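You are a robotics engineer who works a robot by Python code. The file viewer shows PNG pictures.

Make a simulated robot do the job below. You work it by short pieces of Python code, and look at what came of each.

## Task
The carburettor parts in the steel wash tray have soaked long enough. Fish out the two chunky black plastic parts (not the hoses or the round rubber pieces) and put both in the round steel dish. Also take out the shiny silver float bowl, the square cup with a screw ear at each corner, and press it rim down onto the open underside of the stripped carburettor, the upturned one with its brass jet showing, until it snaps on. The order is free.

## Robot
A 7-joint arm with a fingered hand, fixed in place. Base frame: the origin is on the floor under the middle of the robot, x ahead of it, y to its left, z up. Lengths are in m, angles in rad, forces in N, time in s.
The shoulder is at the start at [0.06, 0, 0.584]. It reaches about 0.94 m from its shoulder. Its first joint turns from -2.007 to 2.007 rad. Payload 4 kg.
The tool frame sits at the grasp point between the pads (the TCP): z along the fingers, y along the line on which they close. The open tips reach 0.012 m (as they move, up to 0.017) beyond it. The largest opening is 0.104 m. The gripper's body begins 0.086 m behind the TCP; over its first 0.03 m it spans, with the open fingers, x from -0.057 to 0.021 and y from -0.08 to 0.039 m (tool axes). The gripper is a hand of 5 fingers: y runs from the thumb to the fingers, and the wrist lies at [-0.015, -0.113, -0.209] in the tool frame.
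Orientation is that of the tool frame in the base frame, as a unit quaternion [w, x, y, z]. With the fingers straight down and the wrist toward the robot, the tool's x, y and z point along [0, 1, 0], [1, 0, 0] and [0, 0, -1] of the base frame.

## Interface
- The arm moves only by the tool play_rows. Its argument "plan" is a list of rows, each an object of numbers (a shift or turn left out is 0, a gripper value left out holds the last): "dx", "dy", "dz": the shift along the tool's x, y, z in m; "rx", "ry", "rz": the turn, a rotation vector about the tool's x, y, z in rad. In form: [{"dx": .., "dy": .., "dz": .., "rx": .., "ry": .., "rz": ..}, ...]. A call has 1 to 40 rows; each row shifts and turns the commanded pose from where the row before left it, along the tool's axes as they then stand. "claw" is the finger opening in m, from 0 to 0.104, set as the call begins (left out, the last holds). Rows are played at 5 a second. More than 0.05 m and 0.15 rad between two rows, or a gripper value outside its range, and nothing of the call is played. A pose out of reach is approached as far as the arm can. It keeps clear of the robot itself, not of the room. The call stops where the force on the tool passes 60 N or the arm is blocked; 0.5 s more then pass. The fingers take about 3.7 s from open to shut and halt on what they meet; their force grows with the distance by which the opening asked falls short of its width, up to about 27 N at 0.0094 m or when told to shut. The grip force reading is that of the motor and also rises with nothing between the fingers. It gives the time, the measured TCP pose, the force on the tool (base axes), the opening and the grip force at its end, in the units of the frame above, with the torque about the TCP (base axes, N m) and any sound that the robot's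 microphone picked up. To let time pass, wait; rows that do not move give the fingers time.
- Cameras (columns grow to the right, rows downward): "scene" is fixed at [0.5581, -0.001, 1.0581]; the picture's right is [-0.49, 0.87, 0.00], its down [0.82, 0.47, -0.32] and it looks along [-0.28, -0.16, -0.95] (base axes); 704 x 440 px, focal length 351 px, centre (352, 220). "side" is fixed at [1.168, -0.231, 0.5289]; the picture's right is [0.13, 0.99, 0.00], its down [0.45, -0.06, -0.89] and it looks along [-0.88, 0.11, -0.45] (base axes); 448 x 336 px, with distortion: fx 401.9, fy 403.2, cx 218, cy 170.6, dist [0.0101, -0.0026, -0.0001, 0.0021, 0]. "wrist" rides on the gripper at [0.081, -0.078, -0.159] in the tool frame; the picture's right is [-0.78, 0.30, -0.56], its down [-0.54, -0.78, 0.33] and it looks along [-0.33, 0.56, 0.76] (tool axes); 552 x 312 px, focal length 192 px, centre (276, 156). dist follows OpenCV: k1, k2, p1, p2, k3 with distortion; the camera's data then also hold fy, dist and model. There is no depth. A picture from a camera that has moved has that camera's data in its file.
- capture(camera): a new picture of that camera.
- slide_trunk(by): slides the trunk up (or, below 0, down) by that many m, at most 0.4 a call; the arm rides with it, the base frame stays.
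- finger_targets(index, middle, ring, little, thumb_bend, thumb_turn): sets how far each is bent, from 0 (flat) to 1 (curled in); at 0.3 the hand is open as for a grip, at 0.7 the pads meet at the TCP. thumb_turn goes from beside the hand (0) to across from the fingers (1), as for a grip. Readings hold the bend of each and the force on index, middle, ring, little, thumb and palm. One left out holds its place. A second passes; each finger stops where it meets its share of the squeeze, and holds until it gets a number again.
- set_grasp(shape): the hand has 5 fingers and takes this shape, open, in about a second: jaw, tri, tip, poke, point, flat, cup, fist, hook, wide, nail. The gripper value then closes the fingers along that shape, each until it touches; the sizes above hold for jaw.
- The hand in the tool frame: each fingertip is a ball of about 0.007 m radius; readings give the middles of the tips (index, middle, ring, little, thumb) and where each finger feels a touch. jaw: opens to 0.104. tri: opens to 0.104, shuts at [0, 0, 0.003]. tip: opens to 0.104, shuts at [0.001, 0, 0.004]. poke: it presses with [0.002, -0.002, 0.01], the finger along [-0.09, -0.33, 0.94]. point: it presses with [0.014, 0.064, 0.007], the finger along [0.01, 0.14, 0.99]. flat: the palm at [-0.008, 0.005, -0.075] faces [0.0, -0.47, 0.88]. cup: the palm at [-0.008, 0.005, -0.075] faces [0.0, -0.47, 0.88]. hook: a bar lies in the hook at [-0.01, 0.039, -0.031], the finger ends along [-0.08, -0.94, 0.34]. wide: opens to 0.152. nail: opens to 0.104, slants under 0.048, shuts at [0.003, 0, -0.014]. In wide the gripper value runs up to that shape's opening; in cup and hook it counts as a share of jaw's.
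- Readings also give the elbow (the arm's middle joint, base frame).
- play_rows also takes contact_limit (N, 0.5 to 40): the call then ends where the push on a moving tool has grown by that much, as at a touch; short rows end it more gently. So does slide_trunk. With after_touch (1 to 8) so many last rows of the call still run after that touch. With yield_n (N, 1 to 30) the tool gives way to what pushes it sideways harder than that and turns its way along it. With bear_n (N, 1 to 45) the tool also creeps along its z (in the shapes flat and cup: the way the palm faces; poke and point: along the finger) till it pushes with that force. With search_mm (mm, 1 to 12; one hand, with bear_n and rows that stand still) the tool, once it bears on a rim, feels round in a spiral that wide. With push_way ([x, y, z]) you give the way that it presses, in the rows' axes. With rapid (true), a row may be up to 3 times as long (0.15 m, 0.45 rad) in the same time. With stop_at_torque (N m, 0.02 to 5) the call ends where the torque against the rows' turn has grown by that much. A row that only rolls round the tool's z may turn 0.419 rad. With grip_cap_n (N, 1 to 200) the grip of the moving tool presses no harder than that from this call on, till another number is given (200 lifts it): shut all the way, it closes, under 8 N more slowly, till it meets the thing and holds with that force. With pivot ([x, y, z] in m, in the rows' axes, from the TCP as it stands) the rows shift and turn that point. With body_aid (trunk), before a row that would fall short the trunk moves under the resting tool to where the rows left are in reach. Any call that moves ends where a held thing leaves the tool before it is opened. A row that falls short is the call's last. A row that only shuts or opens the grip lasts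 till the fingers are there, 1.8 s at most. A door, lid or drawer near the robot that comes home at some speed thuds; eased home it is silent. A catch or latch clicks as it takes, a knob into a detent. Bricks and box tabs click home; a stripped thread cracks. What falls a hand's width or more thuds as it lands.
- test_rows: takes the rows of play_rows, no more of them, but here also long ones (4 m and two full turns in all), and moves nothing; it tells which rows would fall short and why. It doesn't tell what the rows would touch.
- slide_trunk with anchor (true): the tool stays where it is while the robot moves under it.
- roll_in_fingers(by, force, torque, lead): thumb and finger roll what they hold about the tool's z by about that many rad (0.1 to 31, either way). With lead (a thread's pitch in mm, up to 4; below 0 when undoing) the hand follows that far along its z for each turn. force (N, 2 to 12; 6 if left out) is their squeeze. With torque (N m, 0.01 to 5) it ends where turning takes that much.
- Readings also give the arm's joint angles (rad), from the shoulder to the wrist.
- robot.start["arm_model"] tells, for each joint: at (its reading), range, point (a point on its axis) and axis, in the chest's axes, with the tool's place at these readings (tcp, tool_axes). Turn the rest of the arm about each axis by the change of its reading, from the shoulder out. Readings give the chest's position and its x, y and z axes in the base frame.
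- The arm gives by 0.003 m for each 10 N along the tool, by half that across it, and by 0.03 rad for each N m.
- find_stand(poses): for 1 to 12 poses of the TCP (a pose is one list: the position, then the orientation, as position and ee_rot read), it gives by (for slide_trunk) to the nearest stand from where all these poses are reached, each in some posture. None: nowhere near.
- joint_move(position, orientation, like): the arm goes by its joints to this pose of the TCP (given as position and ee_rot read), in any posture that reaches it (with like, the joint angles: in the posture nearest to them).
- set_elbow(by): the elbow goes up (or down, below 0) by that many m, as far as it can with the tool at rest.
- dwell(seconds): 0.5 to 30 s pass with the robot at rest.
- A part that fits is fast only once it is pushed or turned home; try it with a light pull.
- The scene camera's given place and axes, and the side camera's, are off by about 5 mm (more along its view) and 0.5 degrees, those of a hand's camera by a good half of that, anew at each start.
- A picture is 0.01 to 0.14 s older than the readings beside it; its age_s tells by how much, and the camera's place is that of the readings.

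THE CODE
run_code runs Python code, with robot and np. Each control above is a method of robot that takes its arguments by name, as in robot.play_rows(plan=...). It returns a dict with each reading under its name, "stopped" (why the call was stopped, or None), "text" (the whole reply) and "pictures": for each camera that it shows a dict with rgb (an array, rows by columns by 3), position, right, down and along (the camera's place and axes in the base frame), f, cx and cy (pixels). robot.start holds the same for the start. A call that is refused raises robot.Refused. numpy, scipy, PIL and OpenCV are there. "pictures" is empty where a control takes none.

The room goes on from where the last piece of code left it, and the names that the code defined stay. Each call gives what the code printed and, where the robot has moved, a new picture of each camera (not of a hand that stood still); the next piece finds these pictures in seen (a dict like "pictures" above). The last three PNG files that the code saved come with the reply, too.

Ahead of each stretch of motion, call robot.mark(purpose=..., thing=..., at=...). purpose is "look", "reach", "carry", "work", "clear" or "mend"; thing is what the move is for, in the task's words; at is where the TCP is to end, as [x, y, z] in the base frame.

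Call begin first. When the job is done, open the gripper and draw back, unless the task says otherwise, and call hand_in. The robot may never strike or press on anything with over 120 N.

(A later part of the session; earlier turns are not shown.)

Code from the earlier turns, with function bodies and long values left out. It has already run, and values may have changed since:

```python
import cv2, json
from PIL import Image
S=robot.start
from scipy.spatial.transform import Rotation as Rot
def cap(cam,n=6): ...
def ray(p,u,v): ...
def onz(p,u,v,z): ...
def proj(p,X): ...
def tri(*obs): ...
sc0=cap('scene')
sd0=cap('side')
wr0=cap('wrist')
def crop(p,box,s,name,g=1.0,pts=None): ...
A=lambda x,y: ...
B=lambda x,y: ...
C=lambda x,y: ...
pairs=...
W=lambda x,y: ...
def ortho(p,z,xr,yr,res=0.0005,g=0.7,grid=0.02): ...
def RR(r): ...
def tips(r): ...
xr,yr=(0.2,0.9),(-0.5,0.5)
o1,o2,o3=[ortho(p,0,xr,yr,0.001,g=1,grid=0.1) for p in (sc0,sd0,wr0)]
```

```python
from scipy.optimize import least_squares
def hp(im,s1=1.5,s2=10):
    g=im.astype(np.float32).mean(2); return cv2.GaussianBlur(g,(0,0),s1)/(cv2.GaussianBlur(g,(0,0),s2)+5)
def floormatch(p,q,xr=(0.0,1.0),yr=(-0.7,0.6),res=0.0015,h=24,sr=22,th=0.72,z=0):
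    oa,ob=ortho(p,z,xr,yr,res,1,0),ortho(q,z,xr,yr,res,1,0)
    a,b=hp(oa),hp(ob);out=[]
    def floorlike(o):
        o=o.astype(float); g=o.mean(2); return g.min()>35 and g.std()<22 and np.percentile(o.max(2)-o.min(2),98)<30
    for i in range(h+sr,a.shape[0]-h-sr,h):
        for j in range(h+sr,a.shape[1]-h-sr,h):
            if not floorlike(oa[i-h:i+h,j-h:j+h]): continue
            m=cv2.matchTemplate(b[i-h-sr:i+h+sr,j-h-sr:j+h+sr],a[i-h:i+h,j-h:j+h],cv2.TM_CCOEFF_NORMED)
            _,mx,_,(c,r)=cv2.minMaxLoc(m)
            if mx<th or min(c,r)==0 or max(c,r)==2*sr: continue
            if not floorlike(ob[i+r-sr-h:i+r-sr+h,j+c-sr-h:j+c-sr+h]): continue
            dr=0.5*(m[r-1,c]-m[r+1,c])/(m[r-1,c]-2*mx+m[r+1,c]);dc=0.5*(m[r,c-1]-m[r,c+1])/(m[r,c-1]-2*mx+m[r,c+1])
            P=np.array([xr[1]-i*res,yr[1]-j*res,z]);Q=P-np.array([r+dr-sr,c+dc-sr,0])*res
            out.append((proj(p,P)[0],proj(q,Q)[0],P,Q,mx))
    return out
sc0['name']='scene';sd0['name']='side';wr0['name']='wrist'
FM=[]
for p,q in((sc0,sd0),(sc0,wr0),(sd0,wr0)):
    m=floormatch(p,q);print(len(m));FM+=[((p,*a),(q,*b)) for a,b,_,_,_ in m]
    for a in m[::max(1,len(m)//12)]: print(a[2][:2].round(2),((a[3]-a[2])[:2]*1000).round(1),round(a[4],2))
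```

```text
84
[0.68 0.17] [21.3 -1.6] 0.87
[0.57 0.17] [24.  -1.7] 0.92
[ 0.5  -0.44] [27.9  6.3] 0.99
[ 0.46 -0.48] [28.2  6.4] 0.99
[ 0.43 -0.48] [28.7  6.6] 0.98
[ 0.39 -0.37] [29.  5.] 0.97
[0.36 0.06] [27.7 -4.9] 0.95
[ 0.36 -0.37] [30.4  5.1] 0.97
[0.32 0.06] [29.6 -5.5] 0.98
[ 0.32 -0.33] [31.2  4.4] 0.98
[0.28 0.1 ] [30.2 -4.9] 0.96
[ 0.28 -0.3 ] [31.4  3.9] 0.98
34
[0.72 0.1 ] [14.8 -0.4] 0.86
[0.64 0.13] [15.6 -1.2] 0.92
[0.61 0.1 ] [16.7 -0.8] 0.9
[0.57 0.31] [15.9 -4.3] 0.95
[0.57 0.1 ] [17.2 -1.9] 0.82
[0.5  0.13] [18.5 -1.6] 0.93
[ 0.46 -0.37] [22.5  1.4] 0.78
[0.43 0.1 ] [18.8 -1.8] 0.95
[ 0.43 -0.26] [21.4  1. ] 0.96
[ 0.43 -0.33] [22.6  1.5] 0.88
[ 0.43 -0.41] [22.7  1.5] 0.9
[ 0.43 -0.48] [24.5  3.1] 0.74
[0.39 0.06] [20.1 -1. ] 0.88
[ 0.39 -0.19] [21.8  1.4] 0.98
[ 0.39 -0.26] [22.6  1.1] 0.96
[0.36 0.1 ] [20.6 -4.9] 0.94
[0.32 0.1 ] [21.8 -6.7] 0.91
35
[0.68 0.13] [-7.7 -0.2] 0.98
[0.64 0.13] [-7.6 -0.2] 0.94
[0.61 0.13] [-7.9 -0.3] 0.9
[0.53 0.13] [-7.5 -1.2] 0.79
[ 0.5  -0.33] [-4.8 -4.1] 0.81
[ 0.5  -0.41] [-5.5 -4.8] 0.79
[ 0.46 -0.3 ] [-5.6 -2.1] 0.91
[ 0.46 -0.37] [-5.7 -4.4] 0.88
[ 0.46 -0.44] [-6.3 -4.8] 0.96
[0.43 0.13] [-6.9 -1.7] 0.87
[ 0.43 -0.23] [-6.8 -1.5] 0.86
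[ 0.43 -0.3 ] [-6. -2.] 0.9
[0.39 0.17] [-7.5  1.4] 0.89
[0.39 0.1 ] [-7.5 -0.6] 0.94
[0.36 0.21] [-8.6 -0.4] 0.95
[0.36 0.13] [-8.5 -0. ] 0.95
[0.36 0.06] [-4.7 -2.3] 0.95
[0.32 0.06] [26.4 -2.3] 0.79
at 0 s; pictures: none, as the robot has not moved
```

```python
NAMES=['scene','side','wrist']
COR=np.zeros(18)
def cor(p,c=None):
    c=(COR if c is None else c); i=NAMES.index(p['name'])*6
    M=np.c_[p['right'],p['down'],p['along']]; U,_,Vt=np.linalg.svd(M); M=U@Vt
    q=dict(p); q['position']=np.array(p['position'])+M@c[i:i+3]
    M2=M@Rot.from_rotvec(c[i+3:i+6]).as_matrix()
    q['right'],q['down'],q['along']=M2.T; return q
TIE=[v for k,v in pairs.items() if k in('ear1','ear2','ear3','screw1','screw2','hose','oring')]
KN=[] # known 3D points
t=tips(S)
for X,(x,y) in zip(t,[(500,695),(414,708),(334,690),(258,583),(203,513)]): KN.append((sd0,330+x/10,40+y/10,X,0.8))
KN.append((sc0,400+176/10,280+518/10,t[3],1.5))
def solveBA():
    global COR
    def res(c):
        cache={}
        def g(p):
            if id(p) not in cache: cache[id(p)]=cor(p,c)
            return cache[id(p)]
        r=[]
        for a,b in FM:
            r+=list((onz(g(a[0]),a[1],a[2],0)-onz(g(b[0]),b[1],b[2],0))[:2]/0.0015)
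        for ob in TIE:
            rs=[ray(g(p),u,v) for p,u,v in ob];Ms=[np.eye(3)-np.outer(d,d) for o,d in rs]
            X=np.linalg.solve(sum(Ms),sum(M@o for M,(o,d) in zip(Ms,rs)))
            for p,u,v in ob: r+=list((proj(g(p),X)[0]-[u,v])/0.3)
        for p,u,v,X,s in KN: r+=list((proj(g(p),X)[0]-[u,v])/s)
        r=np.array(r); r=np.sign(r)*np.sqrt(np.log1p((r/1.5)**2))*1.5
        sg=np.array([.005,.005,.008,.009,.009,.009]*2+[.003,.003,.004,.005,.005,.005])
        return np.r_[r,c/sg]
    s=least_squares(res,COR,x_scale=0.005,diff_step=None,max_nfev=30);COR=s.x
    print((COR.reshape(3,6)*1000).round(1),'rms',np.sqrt(np.mean(s.fun**2)))
    print('sd',(np.sqrt(np.diag(np.linalg.inv(s.jac.T@s.jac))).reshape(3,6)*1000).round(1))
solveBA()
def T(*obs): return tri(*[(cor(p),u,v) for p,u,v in obs])
for k,v in pairs.items(): print(k,T(*v))
print('jet',T(C(442,537),(sd0,270+528/14,215+262/14),(wr0,225+612/14,170+415/14)))
print('dish',T((sc0,324,153.5),(sd0,124,161.5)))
print('cap',T((sc0,441.5,378.5),(wr0,219.7,128),(sd0,413.5,176)))
Image.fromarray(ortho(cor(sc0),0.03,(0.48,0.80),(-0.26,0.12),0.0003,g=.6)).save('a.png')
Image.fromarray(np.hstack([ortho(cor(p),0.085,(0.45,0.85),(-0.3,0.1),0.0006,grid=.05) for p in (sc0,sd0)])).save('b.png')
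Image.fromarray(np.hstack([ortho(cor(p),0.04,(0.0,0.25),(-0.5,-0.25),0.0004,grid=.05) for p in (sc0,sd0)])).save('c.png')
```

```text
[[ -1.9   3.5  10.9 -17.2  -6.9  -2.8]
 [  0.7  -1.4   3.1   1.8   0.4  -0.5]
 [  0.2  -1.4  -1.3   2.3  -2.5   4.7]] rms 0.5752203153826532
sd [[2.9 3.1 2.8 3.3 3.  3.3]
 [2.7 1.2 3.7 1.2 3.  1.6]
 [1.7 1.6 1.4 2.9 2.6 2.7]]
ear1 (array([ 0.6833, -0.1019,  0.0317]), [0.0, 0.0])
ear2 (array([ 0.7214, -0.1081,  0.0327]), [0.0001, 0.0001])
ear3 (array([ 0.7308, -0.0465,  0.0324]), [0.0004, 0.0004])
ear4 (array([ 0.693 , -0.0402,  0.0319]), [0.0001, 0.0001])
screw1 (array([ 0.663 , -0.128 ,  0.0567]), [0.0001, 0.0001])
screw2 (array([ 0.6443, -0.108 ,  0.0566]), [0.0002, 0.0002])
hose (array([ 0.6677, -0.1625,  0.0756]), [0.0002, 0.0002])
oring (array([ 0.5662, -0.1183,  0.0267]), [0.0, 0.0])
disc (array([ 0.5977, -0.1141,  0.0361]), [0.0001, 0.0001])
B_round (array([ 0.6548, -0.0469,  0.0636]), [0.0008, 0.0008])
nip (array([ 0.7079, -0.0628,  0.0631]), [0.0004, 0.0004])
brass (array([ 0.702 , -0.1668,  0.0385]), [0.0004, 0.0004])
jet (array([0.5324, 0.0304, 0.0534]), [0.0009, 0.0004, 0.0005])
dish (array([ 0.1337, -0.3595,  0.0453]), [0.0031, 0.0031])
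cap (array([0.5459, 0.2197, 0.1773]), [0.0014, 0.0029, 0.0017])
at 0 s; pictures: a.png, b.png, c.png
```

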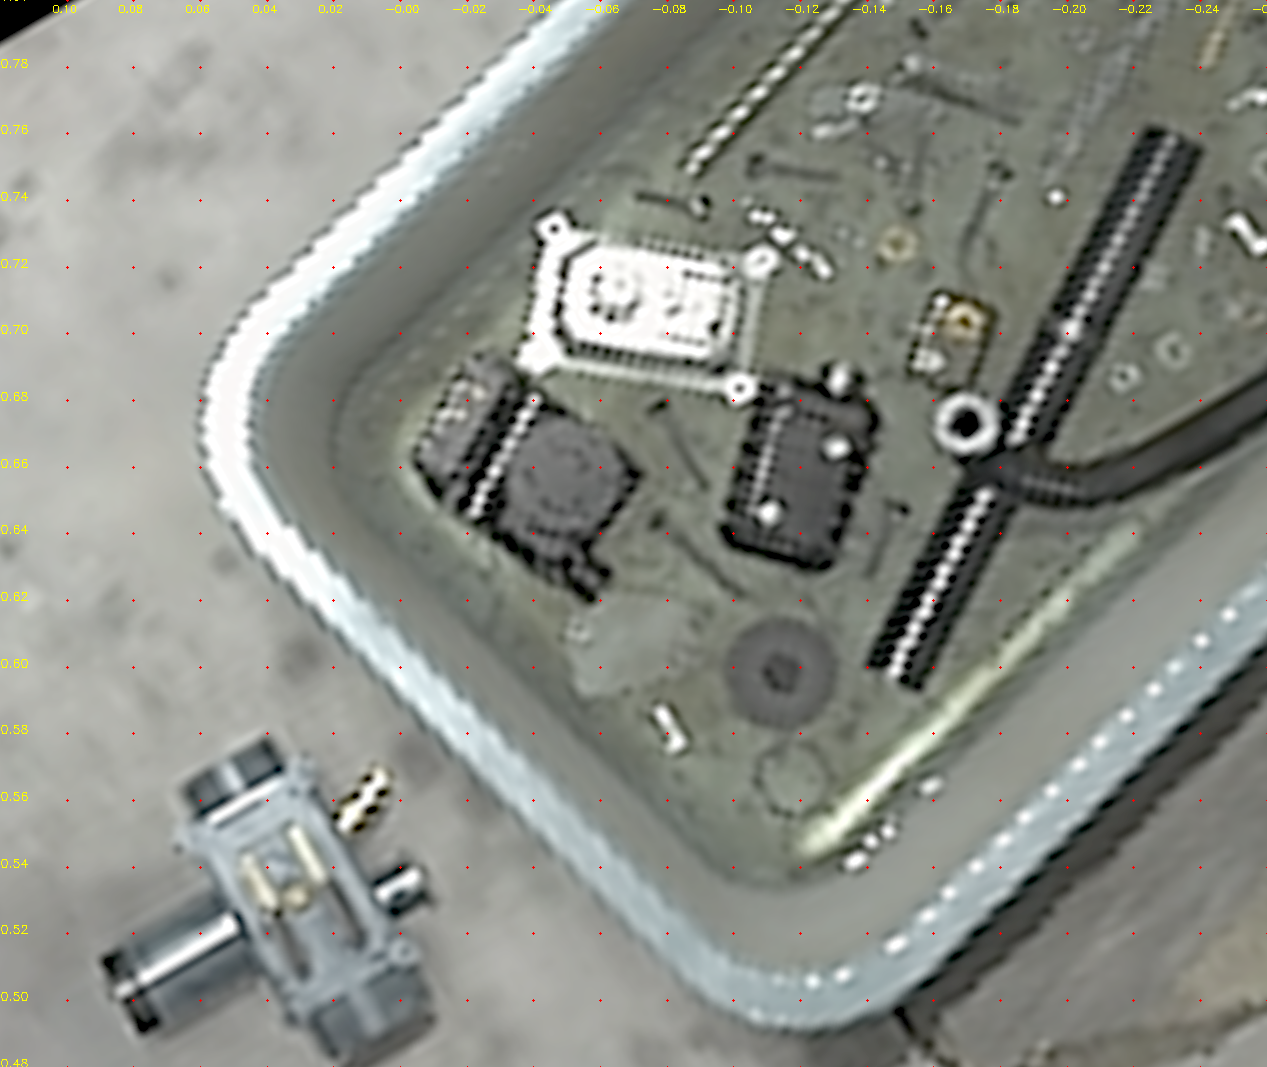

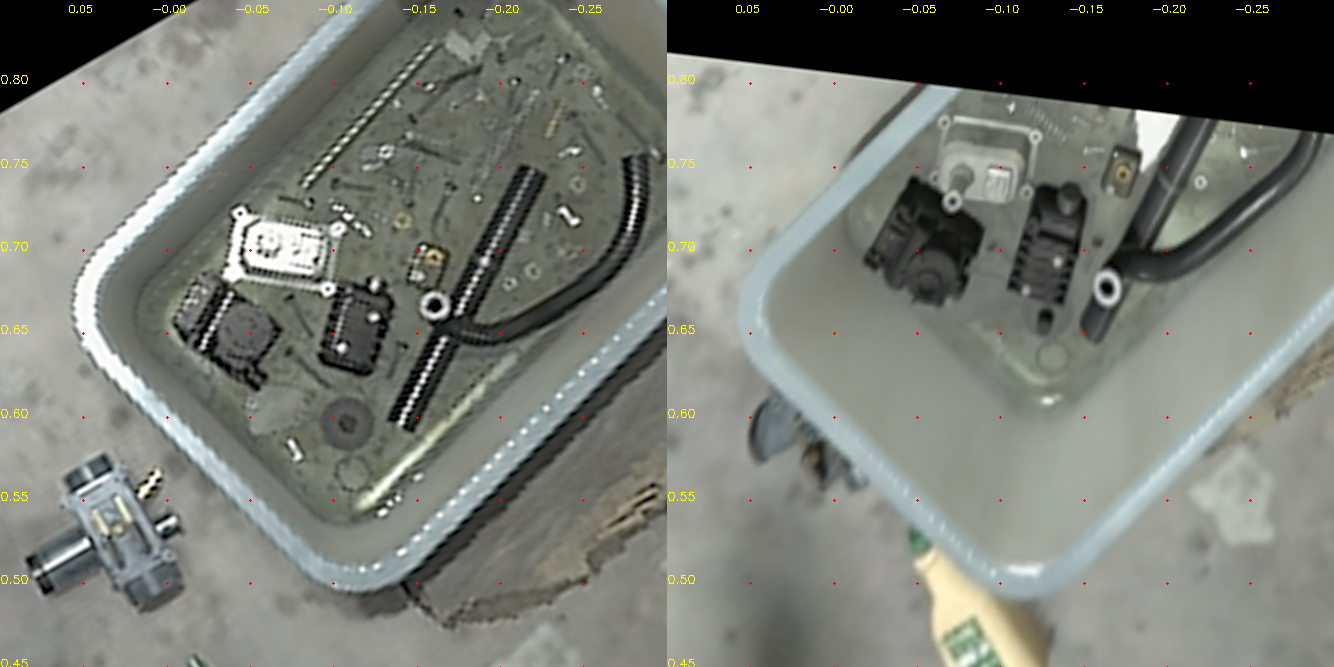

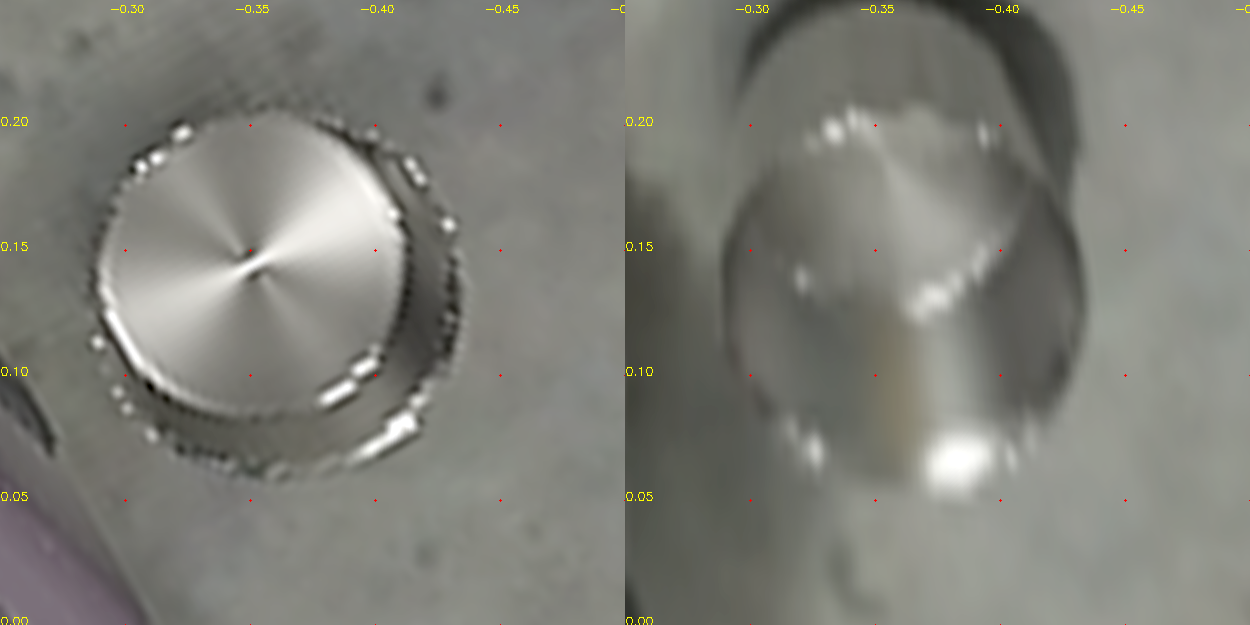

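```python
from scipy.spatial.transform import Slerp
def Ryaw(psi,tilt=0):
    a=np.radians(psi); y=np.array([np.cos(a),np.sin(a),0]); z=np.array([0,0,-1.]); x=np.cross(y,z)
    return np.c_[x,y,z]@Rot.from_rotvec([np.radians(tilt),0,0]).as_matrix()
def quat(R): q=Rot.from_matrix(R).as_quat(); return [q[3],q[0],q[1],q[2]]
last=S
def torows(P,Rs):
    rows=[]
    for i in range(1,len(P)):
        d=Rs[i-1].T@(P[i]-P[i-1]); w=Rot.from_matrix(Rs[i-1].T@Rs[i]).as_rotvec()
        rows.append(dict(zip(['dx','dy','dz','rx','ry','rz'],map(float,np.r_[d,w]))))
    return rows
def path(wps,v=0.04,w=0.13,start=None,blend=1.0):
    p0,R0=start if start else (np.array(last['position']),RR(last))
    P=np.array([p0]+[np.array(a,float) for a,b in wps]);Rs=[R0]
    for a,b in wps: Rs.append(Rs[-1] if b is None else b)
    L=[max(np.linalg.norm(P[i+1]-P[i])/v,Rot.from_matrix(Rs[i].T@Rs[i+1]).magnitude()/w,1e-3) for i in range(len(wps))]
    s=np.r_[0,np.cumsum(L)];sl=Slerp(s,Rot.from_matrix(Rs))
    n=int(np.ceil(s[-1]+1.0)); sp=np.ones(n)
    if n>2: sp[0]=sp[-1]=0.5
    t=np.r_[0,np.cumsum(sp)]/sp.sum()*s[-1]; t[-1]=s[-1]
    f=lambda u:np.array([np.interp(u,s,P[:,k]) for k in range(3)]).T
    PP=[f(u+np.linspace(-1,1,9)*min(blend,u,s[-1]-u)).mean(0) for u in t]
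    return torows(PP,sl(np.clip(t,0,s[-1])).as_matrix())
def show(r):
    R=RR(r)
    print('t',r['time'],'stop',r['stopped'],'pos',r['position'],'yaw %.1f'%np.degrees(np.arctan2(R[1,1],R[0,1])),'zax',R[:,2].round(3),'F',r['contact_force'],'Tq',r['torque'],'w',r['width'],'gf',r['grasp_force'],'ff',r['finger forces'])
def play(rows,**k):
    global last
    last=robot.play_rows(plan=rows,**k);show(last);return last
print(robot.test_rows(plan=path([((0.707,-0.076,0.11),Ryaw(-8.8)),((0.707,-0.076,0.045),None),((0.707,-0.076,0.13),None),((0.532,0.031,0.13),Ryaw(-61)),((0.532,0.031,0.055),None)]))['text'])
for psi in (-10,-30,-50,-70,-105,-130):
    print(psi,robot.test_rows(plan=path([((0.655,-0.1,0.16),Ryaw(-28)),((0.35,-0.38,0.16),Ryaw(psi)),((0.134,-0.359,0.12),Ryaw(psi)),((0.134,-0.359,0.025),None)],v=.06,w=.3))['text'])
for psi in (75,-105):
    print(psi,robot.test_rows(plan=path([((0.655,-0.118,0.16),Ryaw(psi)),((0.655,-0.118,0.045),None)],v=.06,w=.3))['text'])
crop(sd0,(80,0,360,200),4,'a.png',0.6)
crop(sc0,(280,40,500,270),4,'b.png',0.6)
print('estop',T((sc0,411.5,84),(sd0,182,64)))
```

```text
every row is in reach
fingertips at the last pose, as now bent (base frame): [[0.565, -0.017, 0.054], [0.551, -0.026, 0.053], [0.536, -0.034, 0.057], [0.522, -0.039, 0.076], [0.503, 0.083, 0.055]]
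-10 every row is in reach
fingertips at the last pose, as now bent (base frame): [[0.192, -0.363, 0.023], [0.19, -0.38, 0.021], [0.187, -0.397, 0.025], [0.183, -0.411, 0.044], [0.076, -0.349, 0.023]]
-30 would fall short: row 19, 20 (row 19: the arm would meet the robot's body; short by 0.008 m and 0.0 rad; no clear posture reaches the last pose from here; it does with the tool turned by [0.122, 0.227, 0.0] rad about the base axes; with body_aid the robot looks for a place from which the rows are in reach)
fingertips at the last pose, as now bent (base frame): [[0.187, -0.383, 0.022], [0.18, -0.398, 0.021], [0.171, -0.413, 0.025], [0.162, -0.425, 0.044], [0.083, -0.329, 0.023]]
-50 would fall short: row 19, 20 (row 19: the arm would meet the robot's body; short by 0.052 m and 0.0 rad; no clear posture reaches the last pose from here; it does with the tool turned by [0.192, 0.175, 0.0] rad about the base axes; with body_aid the robot looks for a place from which the rows are in reach)
fingertips at the last pose, as now bent (base frame): [[0.176, -0.399, 0.022], [0.164, -0.411, 0.021], [0.151, -0.422, 0.025], [0.138, -0.43, 0.044], [0.096, -0.314, 0.023]]
-70 would fall short: row 18, 19, 20 (row 18: the arm would meet the robot's body; short by 0.017 m and 0.0 rad; no clear posture reaches the last pose from here; it does with the tool turned by [0.244, 0.087, 0.0] rad about the base axes; with body_aid the robot looks for a place from which the rows are in reach)
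fingertips at the last pose, as now bent (base frame): [[0.16, -0.411, 0.022], [0.144, -0.418, 0.021], [0.128, -0.424, 0.025], [0.113, -0.427, 0.044], [0.114, -0.304, 0.023]]
-105 would fall short: row 19, 20 (row 19: the arm would meet the robot's body; short by 0.05 m and 0.0 rad; no clear posture reaches the last pose from here; it does with the tool turned by [0.244, -0.07, 0.0] rad about the base axes; with body_aid the robot looks for a place from which the rows are in reach)
fingertips at the last pose, as now bent (base frame): [[0.125, -0.416, 0.022], [0.109, -0.413, 0.021], [0.092, -0.409, 0.025], [0.078, -0.403, 0.044], [0.15, -0.302, 0.023]]
-130 every row is in reach
fingertips at the last pose, as now bent (base frame): [[0.101, -0.407, 0.022], [0.088, -0.397, 0.021], [0.075, -0.386, 0.025], [0.065, -0.375, 0.044], [0.172, -0.313, 0.023]]
75 would fall short: row 10 (row 10: the arm would meet the robot's body; short by 0.014 m and 0.0 rad; the last pose is in reach with the trunk moved by -0.15 m; with body_aid the robot looks for a place from which the rows are in reach)
fingertips at the last pose, as now bent (base frame): [[0.664, -0.06, 0.044], [0.681, -0.063, 0.043], [0.697, -0.068, 0.047], [0.711, -0.074, 0.066], [0.639, -0.175, 0.045]]
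-105 every row is in reach
fingertips at the last pose, as now bent (base frame): [[0.645, -0.175, 0.044], [0.629, -0.172, 0.043], [0.612, -0.167, 0.047], [0.598, -0.162, 0.066], [0.67, -0.061, 0.045]]
estop (array([-0.0646, -0.1834,  0.2661]), [0.0003, 0.0003])
at 0 s; pictures: scene, wrist, side, a.png, b.png
```

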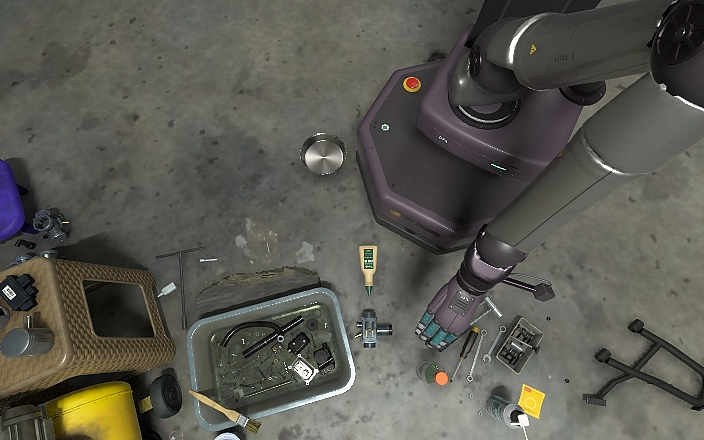

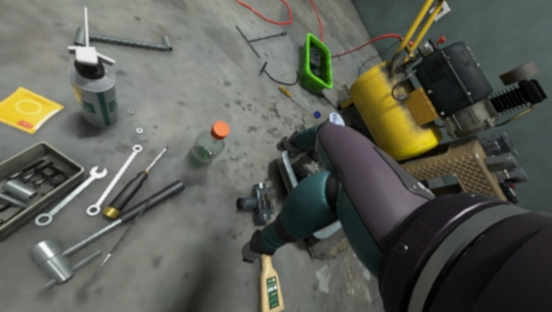

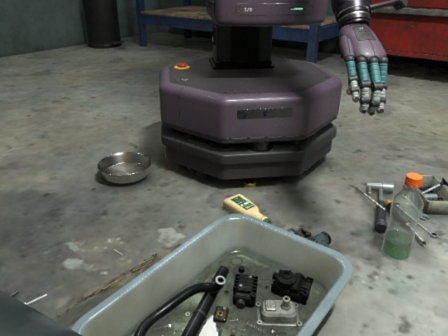

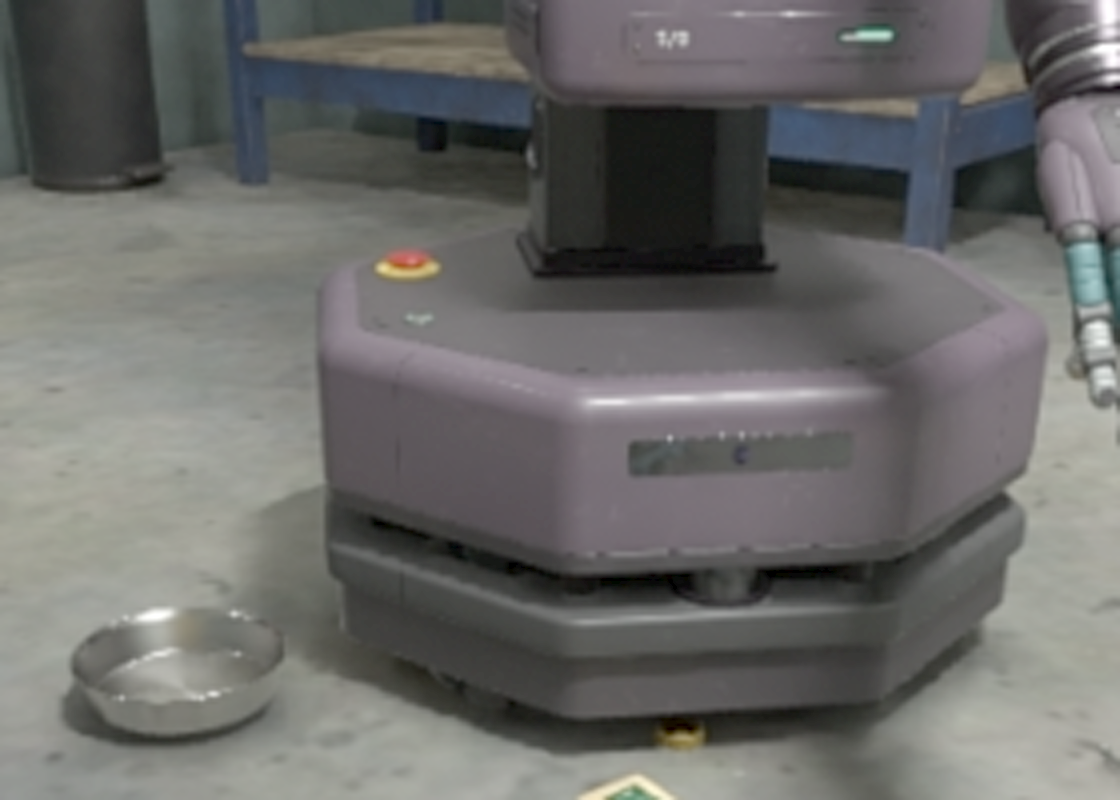

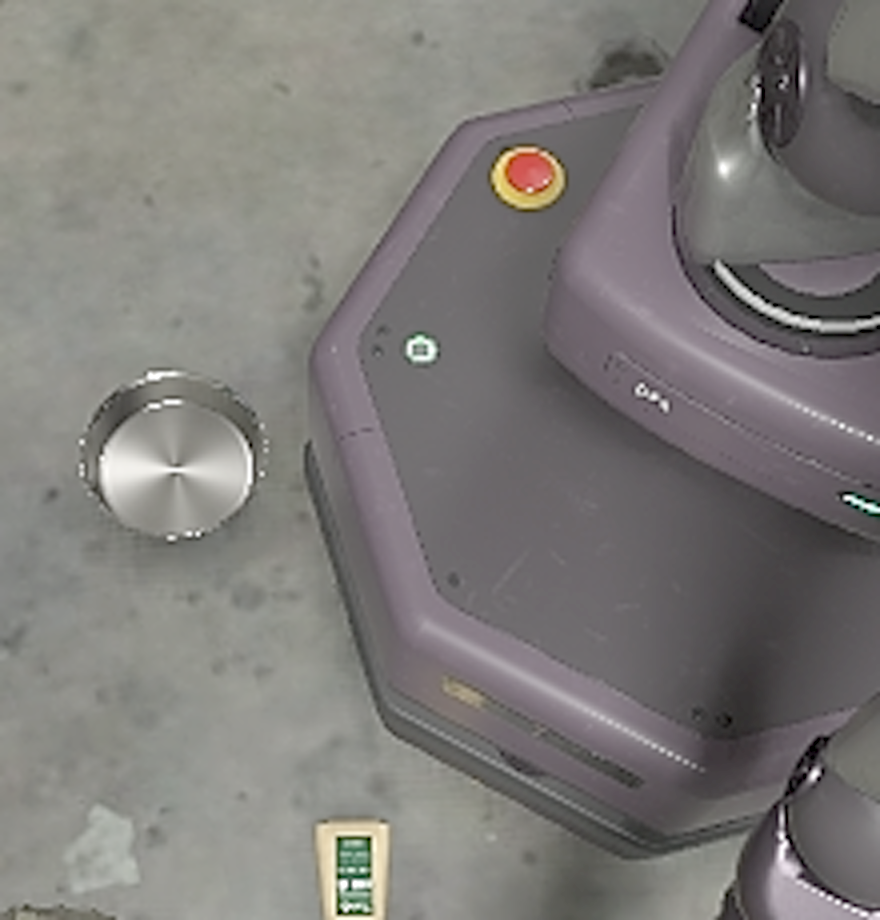

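```python
robot.mark(purpose='reach',thing='float bowl',at=[0.707,-0.075,0.047])
last=robot.set_grasp(shape='tri');show(last);print(last['fingertips'])
play(path([((0.565,0.005,0.14),Ryaw(-8.8))]),claw=0.048)
print(last['fingertips'])
def capall(n=4):
    o=[]
    for c in NAMES:
        p=cap(c,n);p['name']=c;o.append(p)
    return o
wr1=cap('wrist',3);wr1['name']='wrist';r1=last
crop(wr1,(150,160,280,280),8,'a.png',0.7)
```

```text
t 0.9 stop None pos [0.4379, 0.1491, 0.2965] yaw -0.0 zax [-0.001 -0.001 -1.   ] F [-0.1, -0.1, -0.7] Tq [0.04, -0.02, -0.02] w 0.1021 gf 0.0 ff [0.0, 0.0, 0.0, 0.0, 0.1, 0.1]
[[0.0094, 0.0577, 0.0029], [-0.0089, 0.059, 0.0034], [-0.0249, -0.0076, -0.0496], [-0.0371, -0.0091, -0.0565], [0.0002, -0.0593, 0.0021]]
t 3.9 stop None pos [0.5652, 0.0077, 0.141] yaw -8.8 zax [ 0.003  0.003 -1.   ] F [0.0, 0.7, -0.2] Tq [0.0, 0.01, 0.03] w 0.0479 gf 0.1 ff [0.0, 0.1, 0.0, 0.0, 0.0, 0.0]
[[0.0088, 0.0311, 0.0042], [-0.0088, 0.0311, 0.0039], [-0.0248, -0.0076, -0.0548], [-0.0367, -0.0084, -0.0615], [-0.0002, -0.0323, 0.0028]]
at 4 s; pictures: scene, wrist, side, a.png
```

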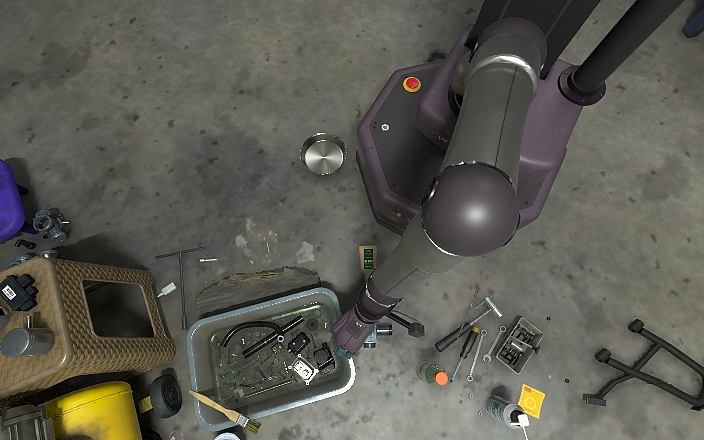

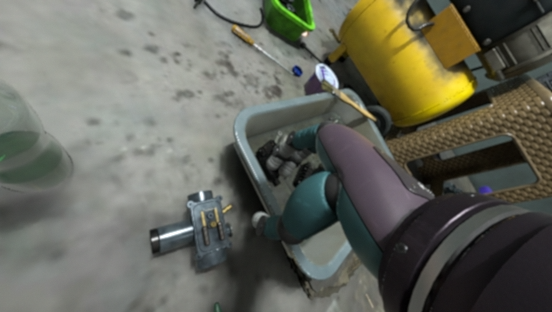

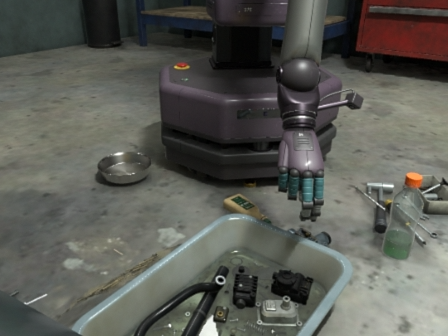

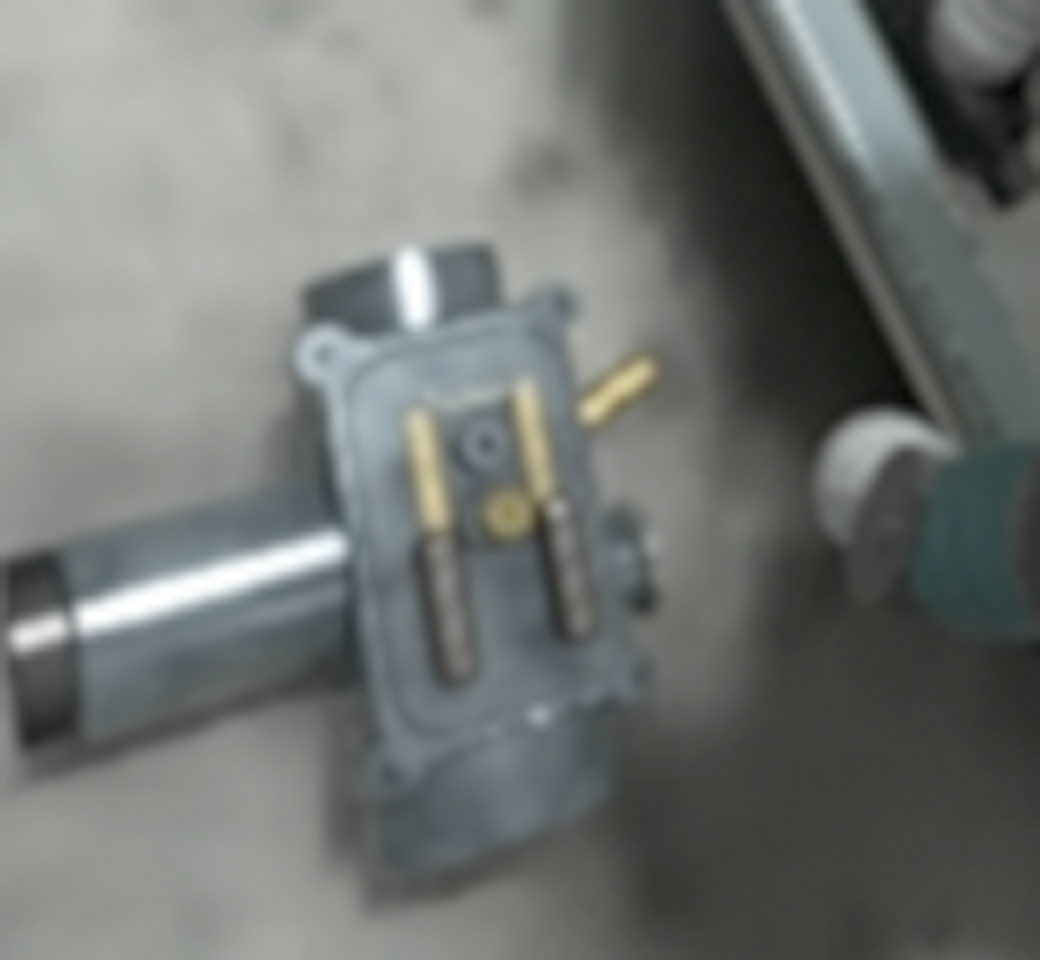

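```python
play(path([((0.69,-0.068,0.125),Ryaw(-8.8)),((0.707,-0.076,0.092),None)],v=0.035))
sc2,sd2,wr2=capall(3);r2=last
def addfloor(p,qs):
    global FM
    for q in qs:
        m=floormatch(cor(p),cor(q),sr=8,th=0.82);FM+=[((p,*a),(q,*b)) for a,b,_,_,_ in m]
        print(len(m),np.median([(a[3]-a[2])*1000 for a in m],0).round(1) if m else '')
addfloor(wr1,[sc0,wr0]);addfloor(wr2,[sc0,wr1])
W1=lambda x,y:(wr1,150+x/8,160+y/8)
carbE=[(C(578,757),W1(324,354)),(C(325,762),W1(553,305)),(C(316,332),W1(632,682)),(C(562,328),W1(393,770))]
for e in carbE: print(T(*e))
print(T(C(442,537),W1(509,514)))
crop(wr2,(200,130,340,260),7,'a.png',0.7,tips(last))
crop(sd2,(220,220,330,336),8,'b.png',0.7,tips(last))
crop(sc2,(265,320,345,400),12,'c.png',0.7,tips(last))
```

```text
t 5.8 stop None pos [0.7073, -0.0777, 0.0907] yaw -8.8 zax [-0.    -0.003 -1.   ] F [0.5, -0.9, -0.2] Tq [-0.02, 0.0, 0.01] w 0.0479 gf 0.1 ff [0.1, 0.0, 0.0, 0.0, 0.0, 0.0]
13 [ 0.7 -0.5  0. ]
41 [ 1.6 -0.1  0. ]
0 
21 [-3.2  1.2  0. ]
(array([0.5492, 0.0637, 0.0391]), [0.0005, 0.0005])
(array([0.5687, 0.031 , 0.0357]), [0.0003, 0.0003])
(array([ 0.5148, -0.001 ,  0.0358]), [0.0002, 0.0002])
(array([0.4957, 0.0316, 0.0348]), [0.0005, 0.0005])
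(array([0.5323, 0.0303, 0.0484]), [0.0007, 0.0007])
at 6 s; pictures: scene, wrist, side, a.png, b.png, c.png
```

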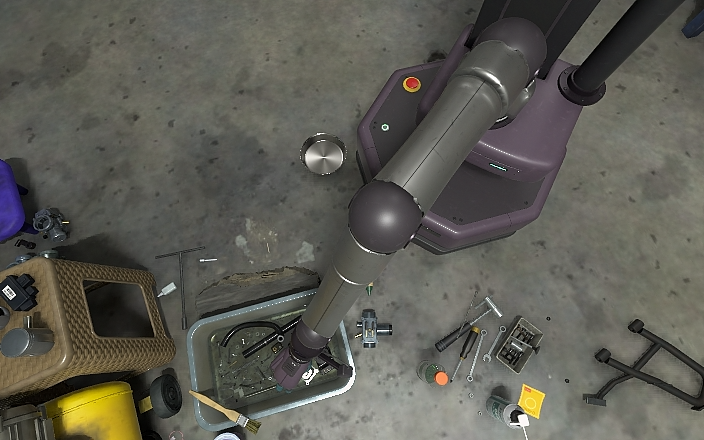

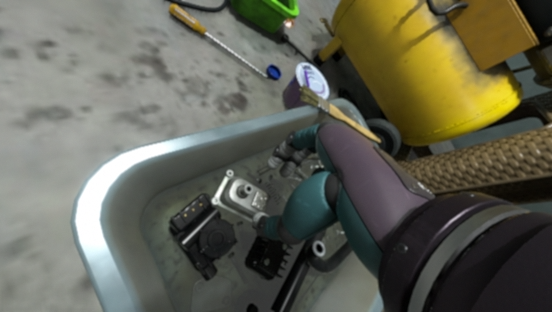

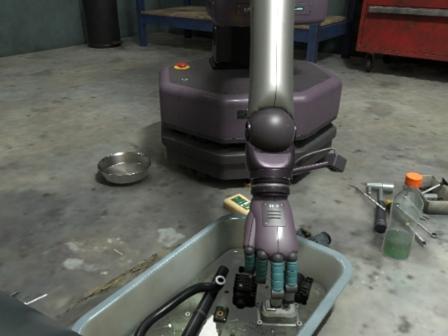

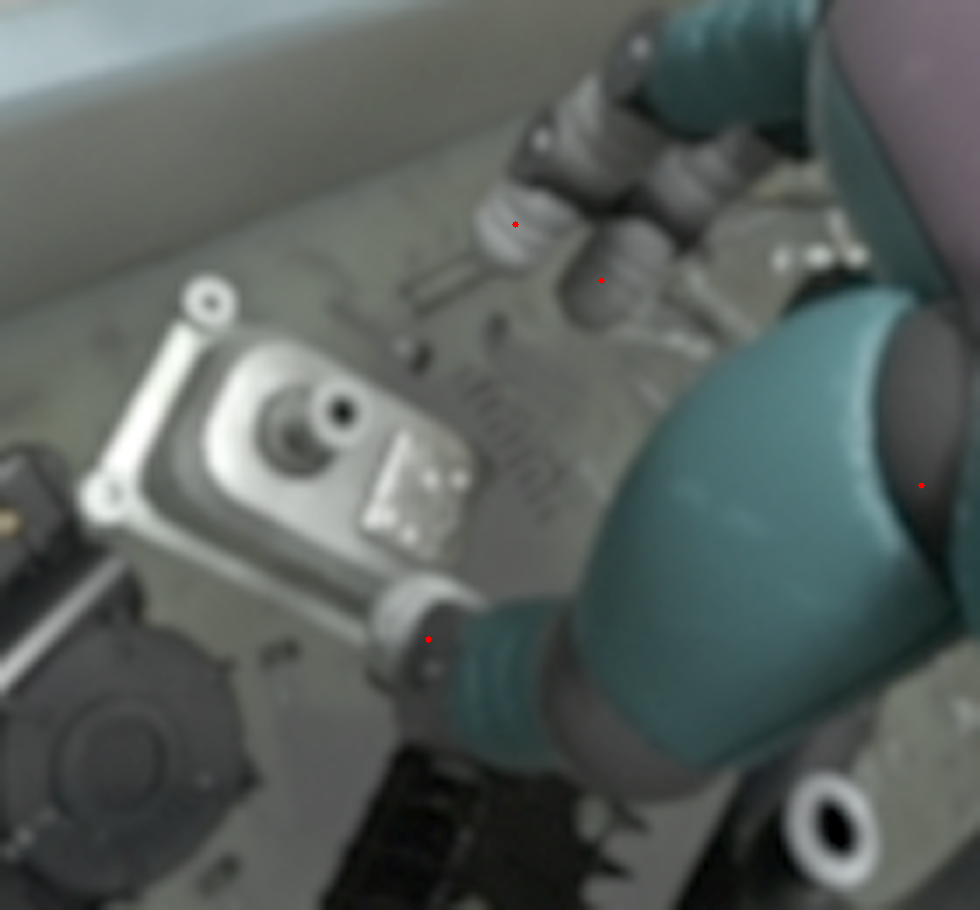

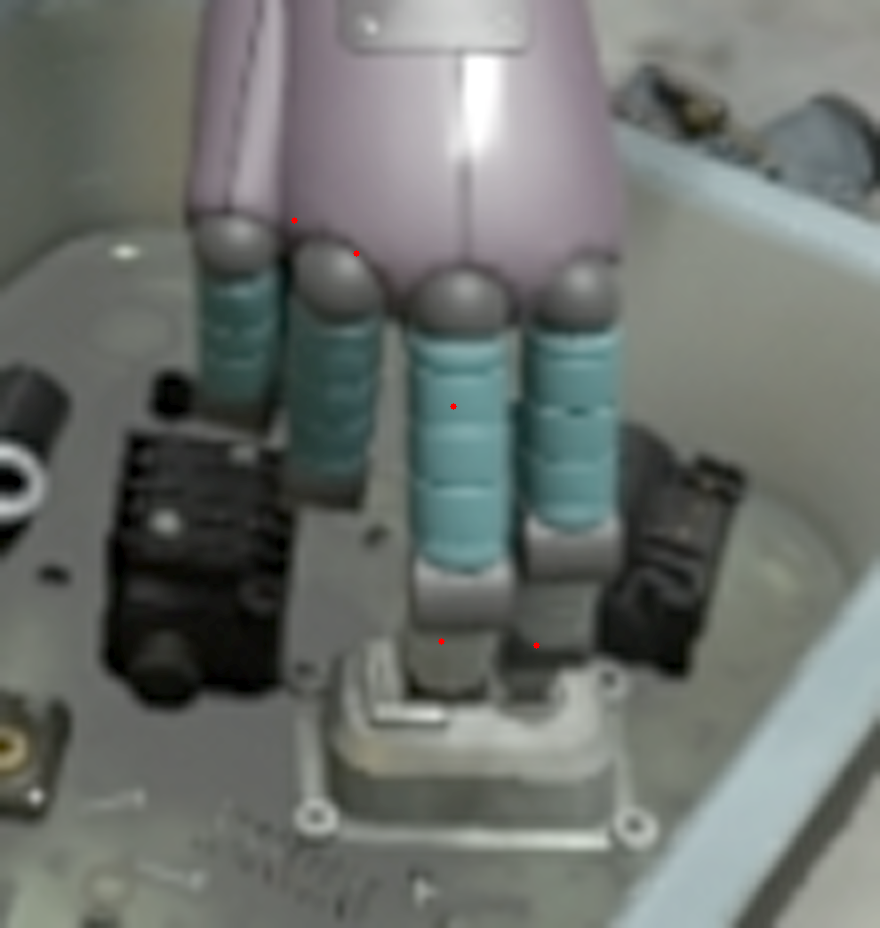

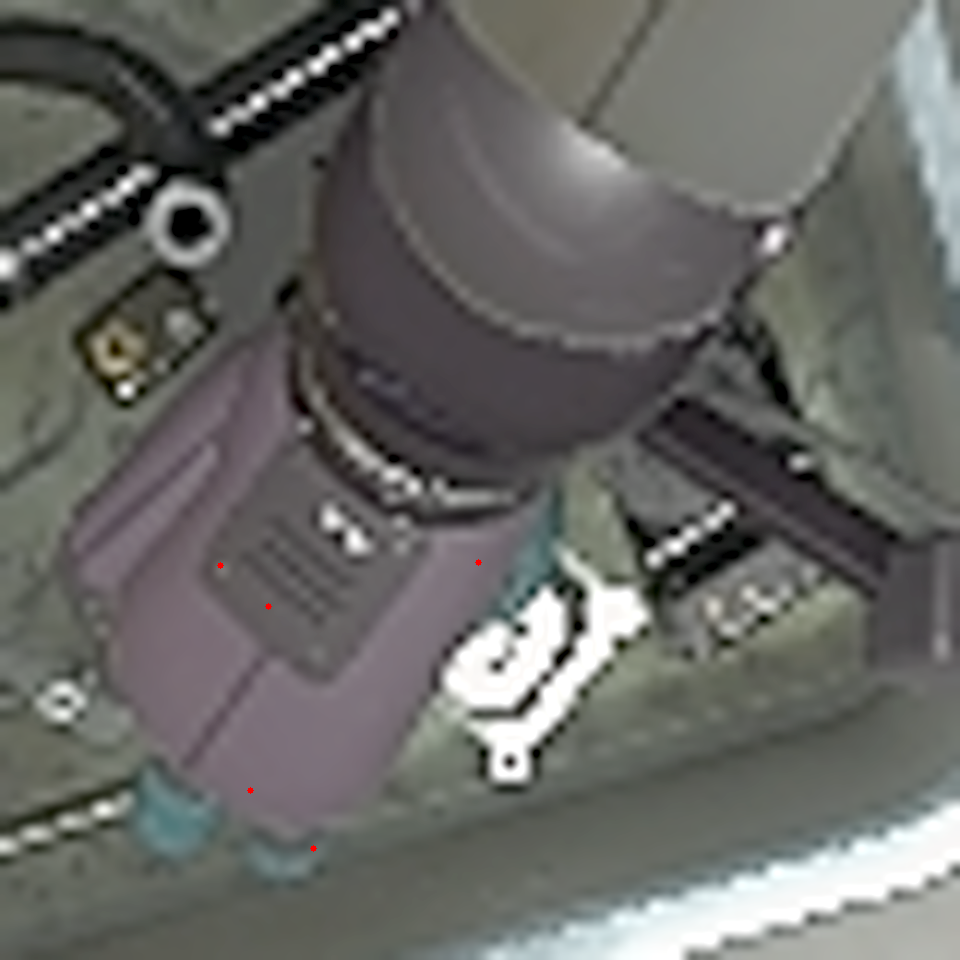

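```python
W2=lambda x,y:(wr2,200+x/7,130+y/7)
pairs['ear3']=pairs['ear3'][:2]+(W2(210,302),);pairs['ear4']=(pairs['ear4'][1],W2(110,495));pairs['nip']=(pairs['nip'][1],W2(341,411));pairs['hose']=pairs['hose'][:2]+(W2(833,829),)
TIE=[pairs[k] for k in('ear1','ear2','ear3','ear4','nip','screw1','screw2','hose','oring')]+[(C(442,537),W1(509,514),(sd0,270+528/14,215+262/14))]
t=tips(r2)
for X,q in ((t[0],(515,226)),(t[1],(600,287)),(t[4],(421,632))): KN.append((*W2(*q),X,0.8))
solveBA()
for k,v in pairs.items(): print(k,T(*v))
for e in carbE: print(T(*e))
print('jet',T(*TIE[-1]))
E=np.array([T(*pairs['ear%d'%i])[0] for i in (1,2,3,4)]);bc=E.mean(0);d=E[2]+E[3]-E[0]-E[1];bang=np.degrees(np.arctan2(d[1],d[0]));print(bc,bang,np.linalg.norm(d)/2,np.linalg.norm(E[1]+E[2]-E[0]-E[3])/2)
def rect(c,ang,L,Wd,z,n=8):
    a=np.radians(ang);u=np.array([np.cos(a),np.sin(a),0]);v=np.array([-np.sin(a),np.cos(a),0]);c=np.array([c[0],c[1],z]);o=[]
    for s in np.linspace(-1,1,n):
        o+=[c+u*L/2*s+v*Wd/2,c+u*L/2*s-v*Wd/2,c+u*L/2+v*Wd/2*s,c-u*L/2+v*Wd/2*s]
    return np.array(o)
pts=np.r_[rect(bc,bang,0.056,0.032,0.031),rect(bc,bang,0.056,0.032,0.046)]
crop(cor(wr2),(160,150,310,300),7,'a.png',0.7,pts)
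crop(cor(sd0),(220,255,325,336),11,'b.png',0.6,pts)
Image.fromarray(ortho(cor(wr2),0.05,(0.58,0.78),(-0.18,0.04),0.0002,g=.6,grid=0.01)).save('c.png')
```

```text
[[ -4.3   2.    7.7 -17.4  -3.5  -5.8]
 [  2.7  -1.    2.8   3.3  -1.   -1.6]
 [  2.7  -0.4  -5.8   4.9  -8.8   5.3]] rms 0.6162811798967337
sd [[2.7 3.  1.5 2.9 2.6 1.5]
 [1.2 1.  1.4 1.1 1.5 0.8]
 [0.5 0.5 0.7 0.8 0.8 1.3]]
ear1 (array([ 0.6827, -0.1004,  0.0318]), [0.0001, 0.0001])
ear2 (array([ 0.7208, -0.1066,  0.0328]), [0.0001, 0.0001])
ear3 (array([ 0.7306, -0.045 ,  0.0331]), [0.0007, 0.0005, 0.0004])
ear4 (array([ 0.6933, -0.0393,  0.0332]), [0.0001, 0.0001])
screw1 (array([ 0.6624, -0.1267,  0.0569]), [0.0001, 0.0001])
screw2 (array([ 0.6436, -0.1066,  0.0567]), [0.0002, 0.0002])
hose (array([ 0.6677, -0.1613,  0.0763]), [0.0005, 0.0002, 0.0004])
oring (array([ 0.5653, -0.1171,  0.0268]), [0.0001, 0.0001])
disc (array([ 0.5969, -0.1128,  0.0362]), [0.0001, 0.0001])
B_round (array([ 0.6541, -0.0454,  0.0637]), [0.0008, 0.0008])
nip (array([ 0.709 , -0.0622,  0.065 ]), [0.0002, 0.0002])
brass (array([ 0.7015, -0.1655,  0.0386]), [0.0004, 0.0004])
(array([0.5475, 0.0649, 0.0406]), [0.0001, 0.0001])
(array([0.5671, 0.0322, 0.038 ]), [0.0002, 0.0002])
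(array([5.13e-01, 2.00e-04, 3.96e-02]), [0.0005, 0.0005])
(array([0.4939, 0.0329, 0.0392]), [0.0002, 0.0002])
jet (array([0.5306, 0.0319, 0.0531]), [0.0005, 0.0002, 0.0006])
[ 0.70685  -0.072825  0.032725] 80.56039618075715 0.06219795012699375 0.03816929394159658
at 6 s; pictures: a.png, b.png, c.png
```

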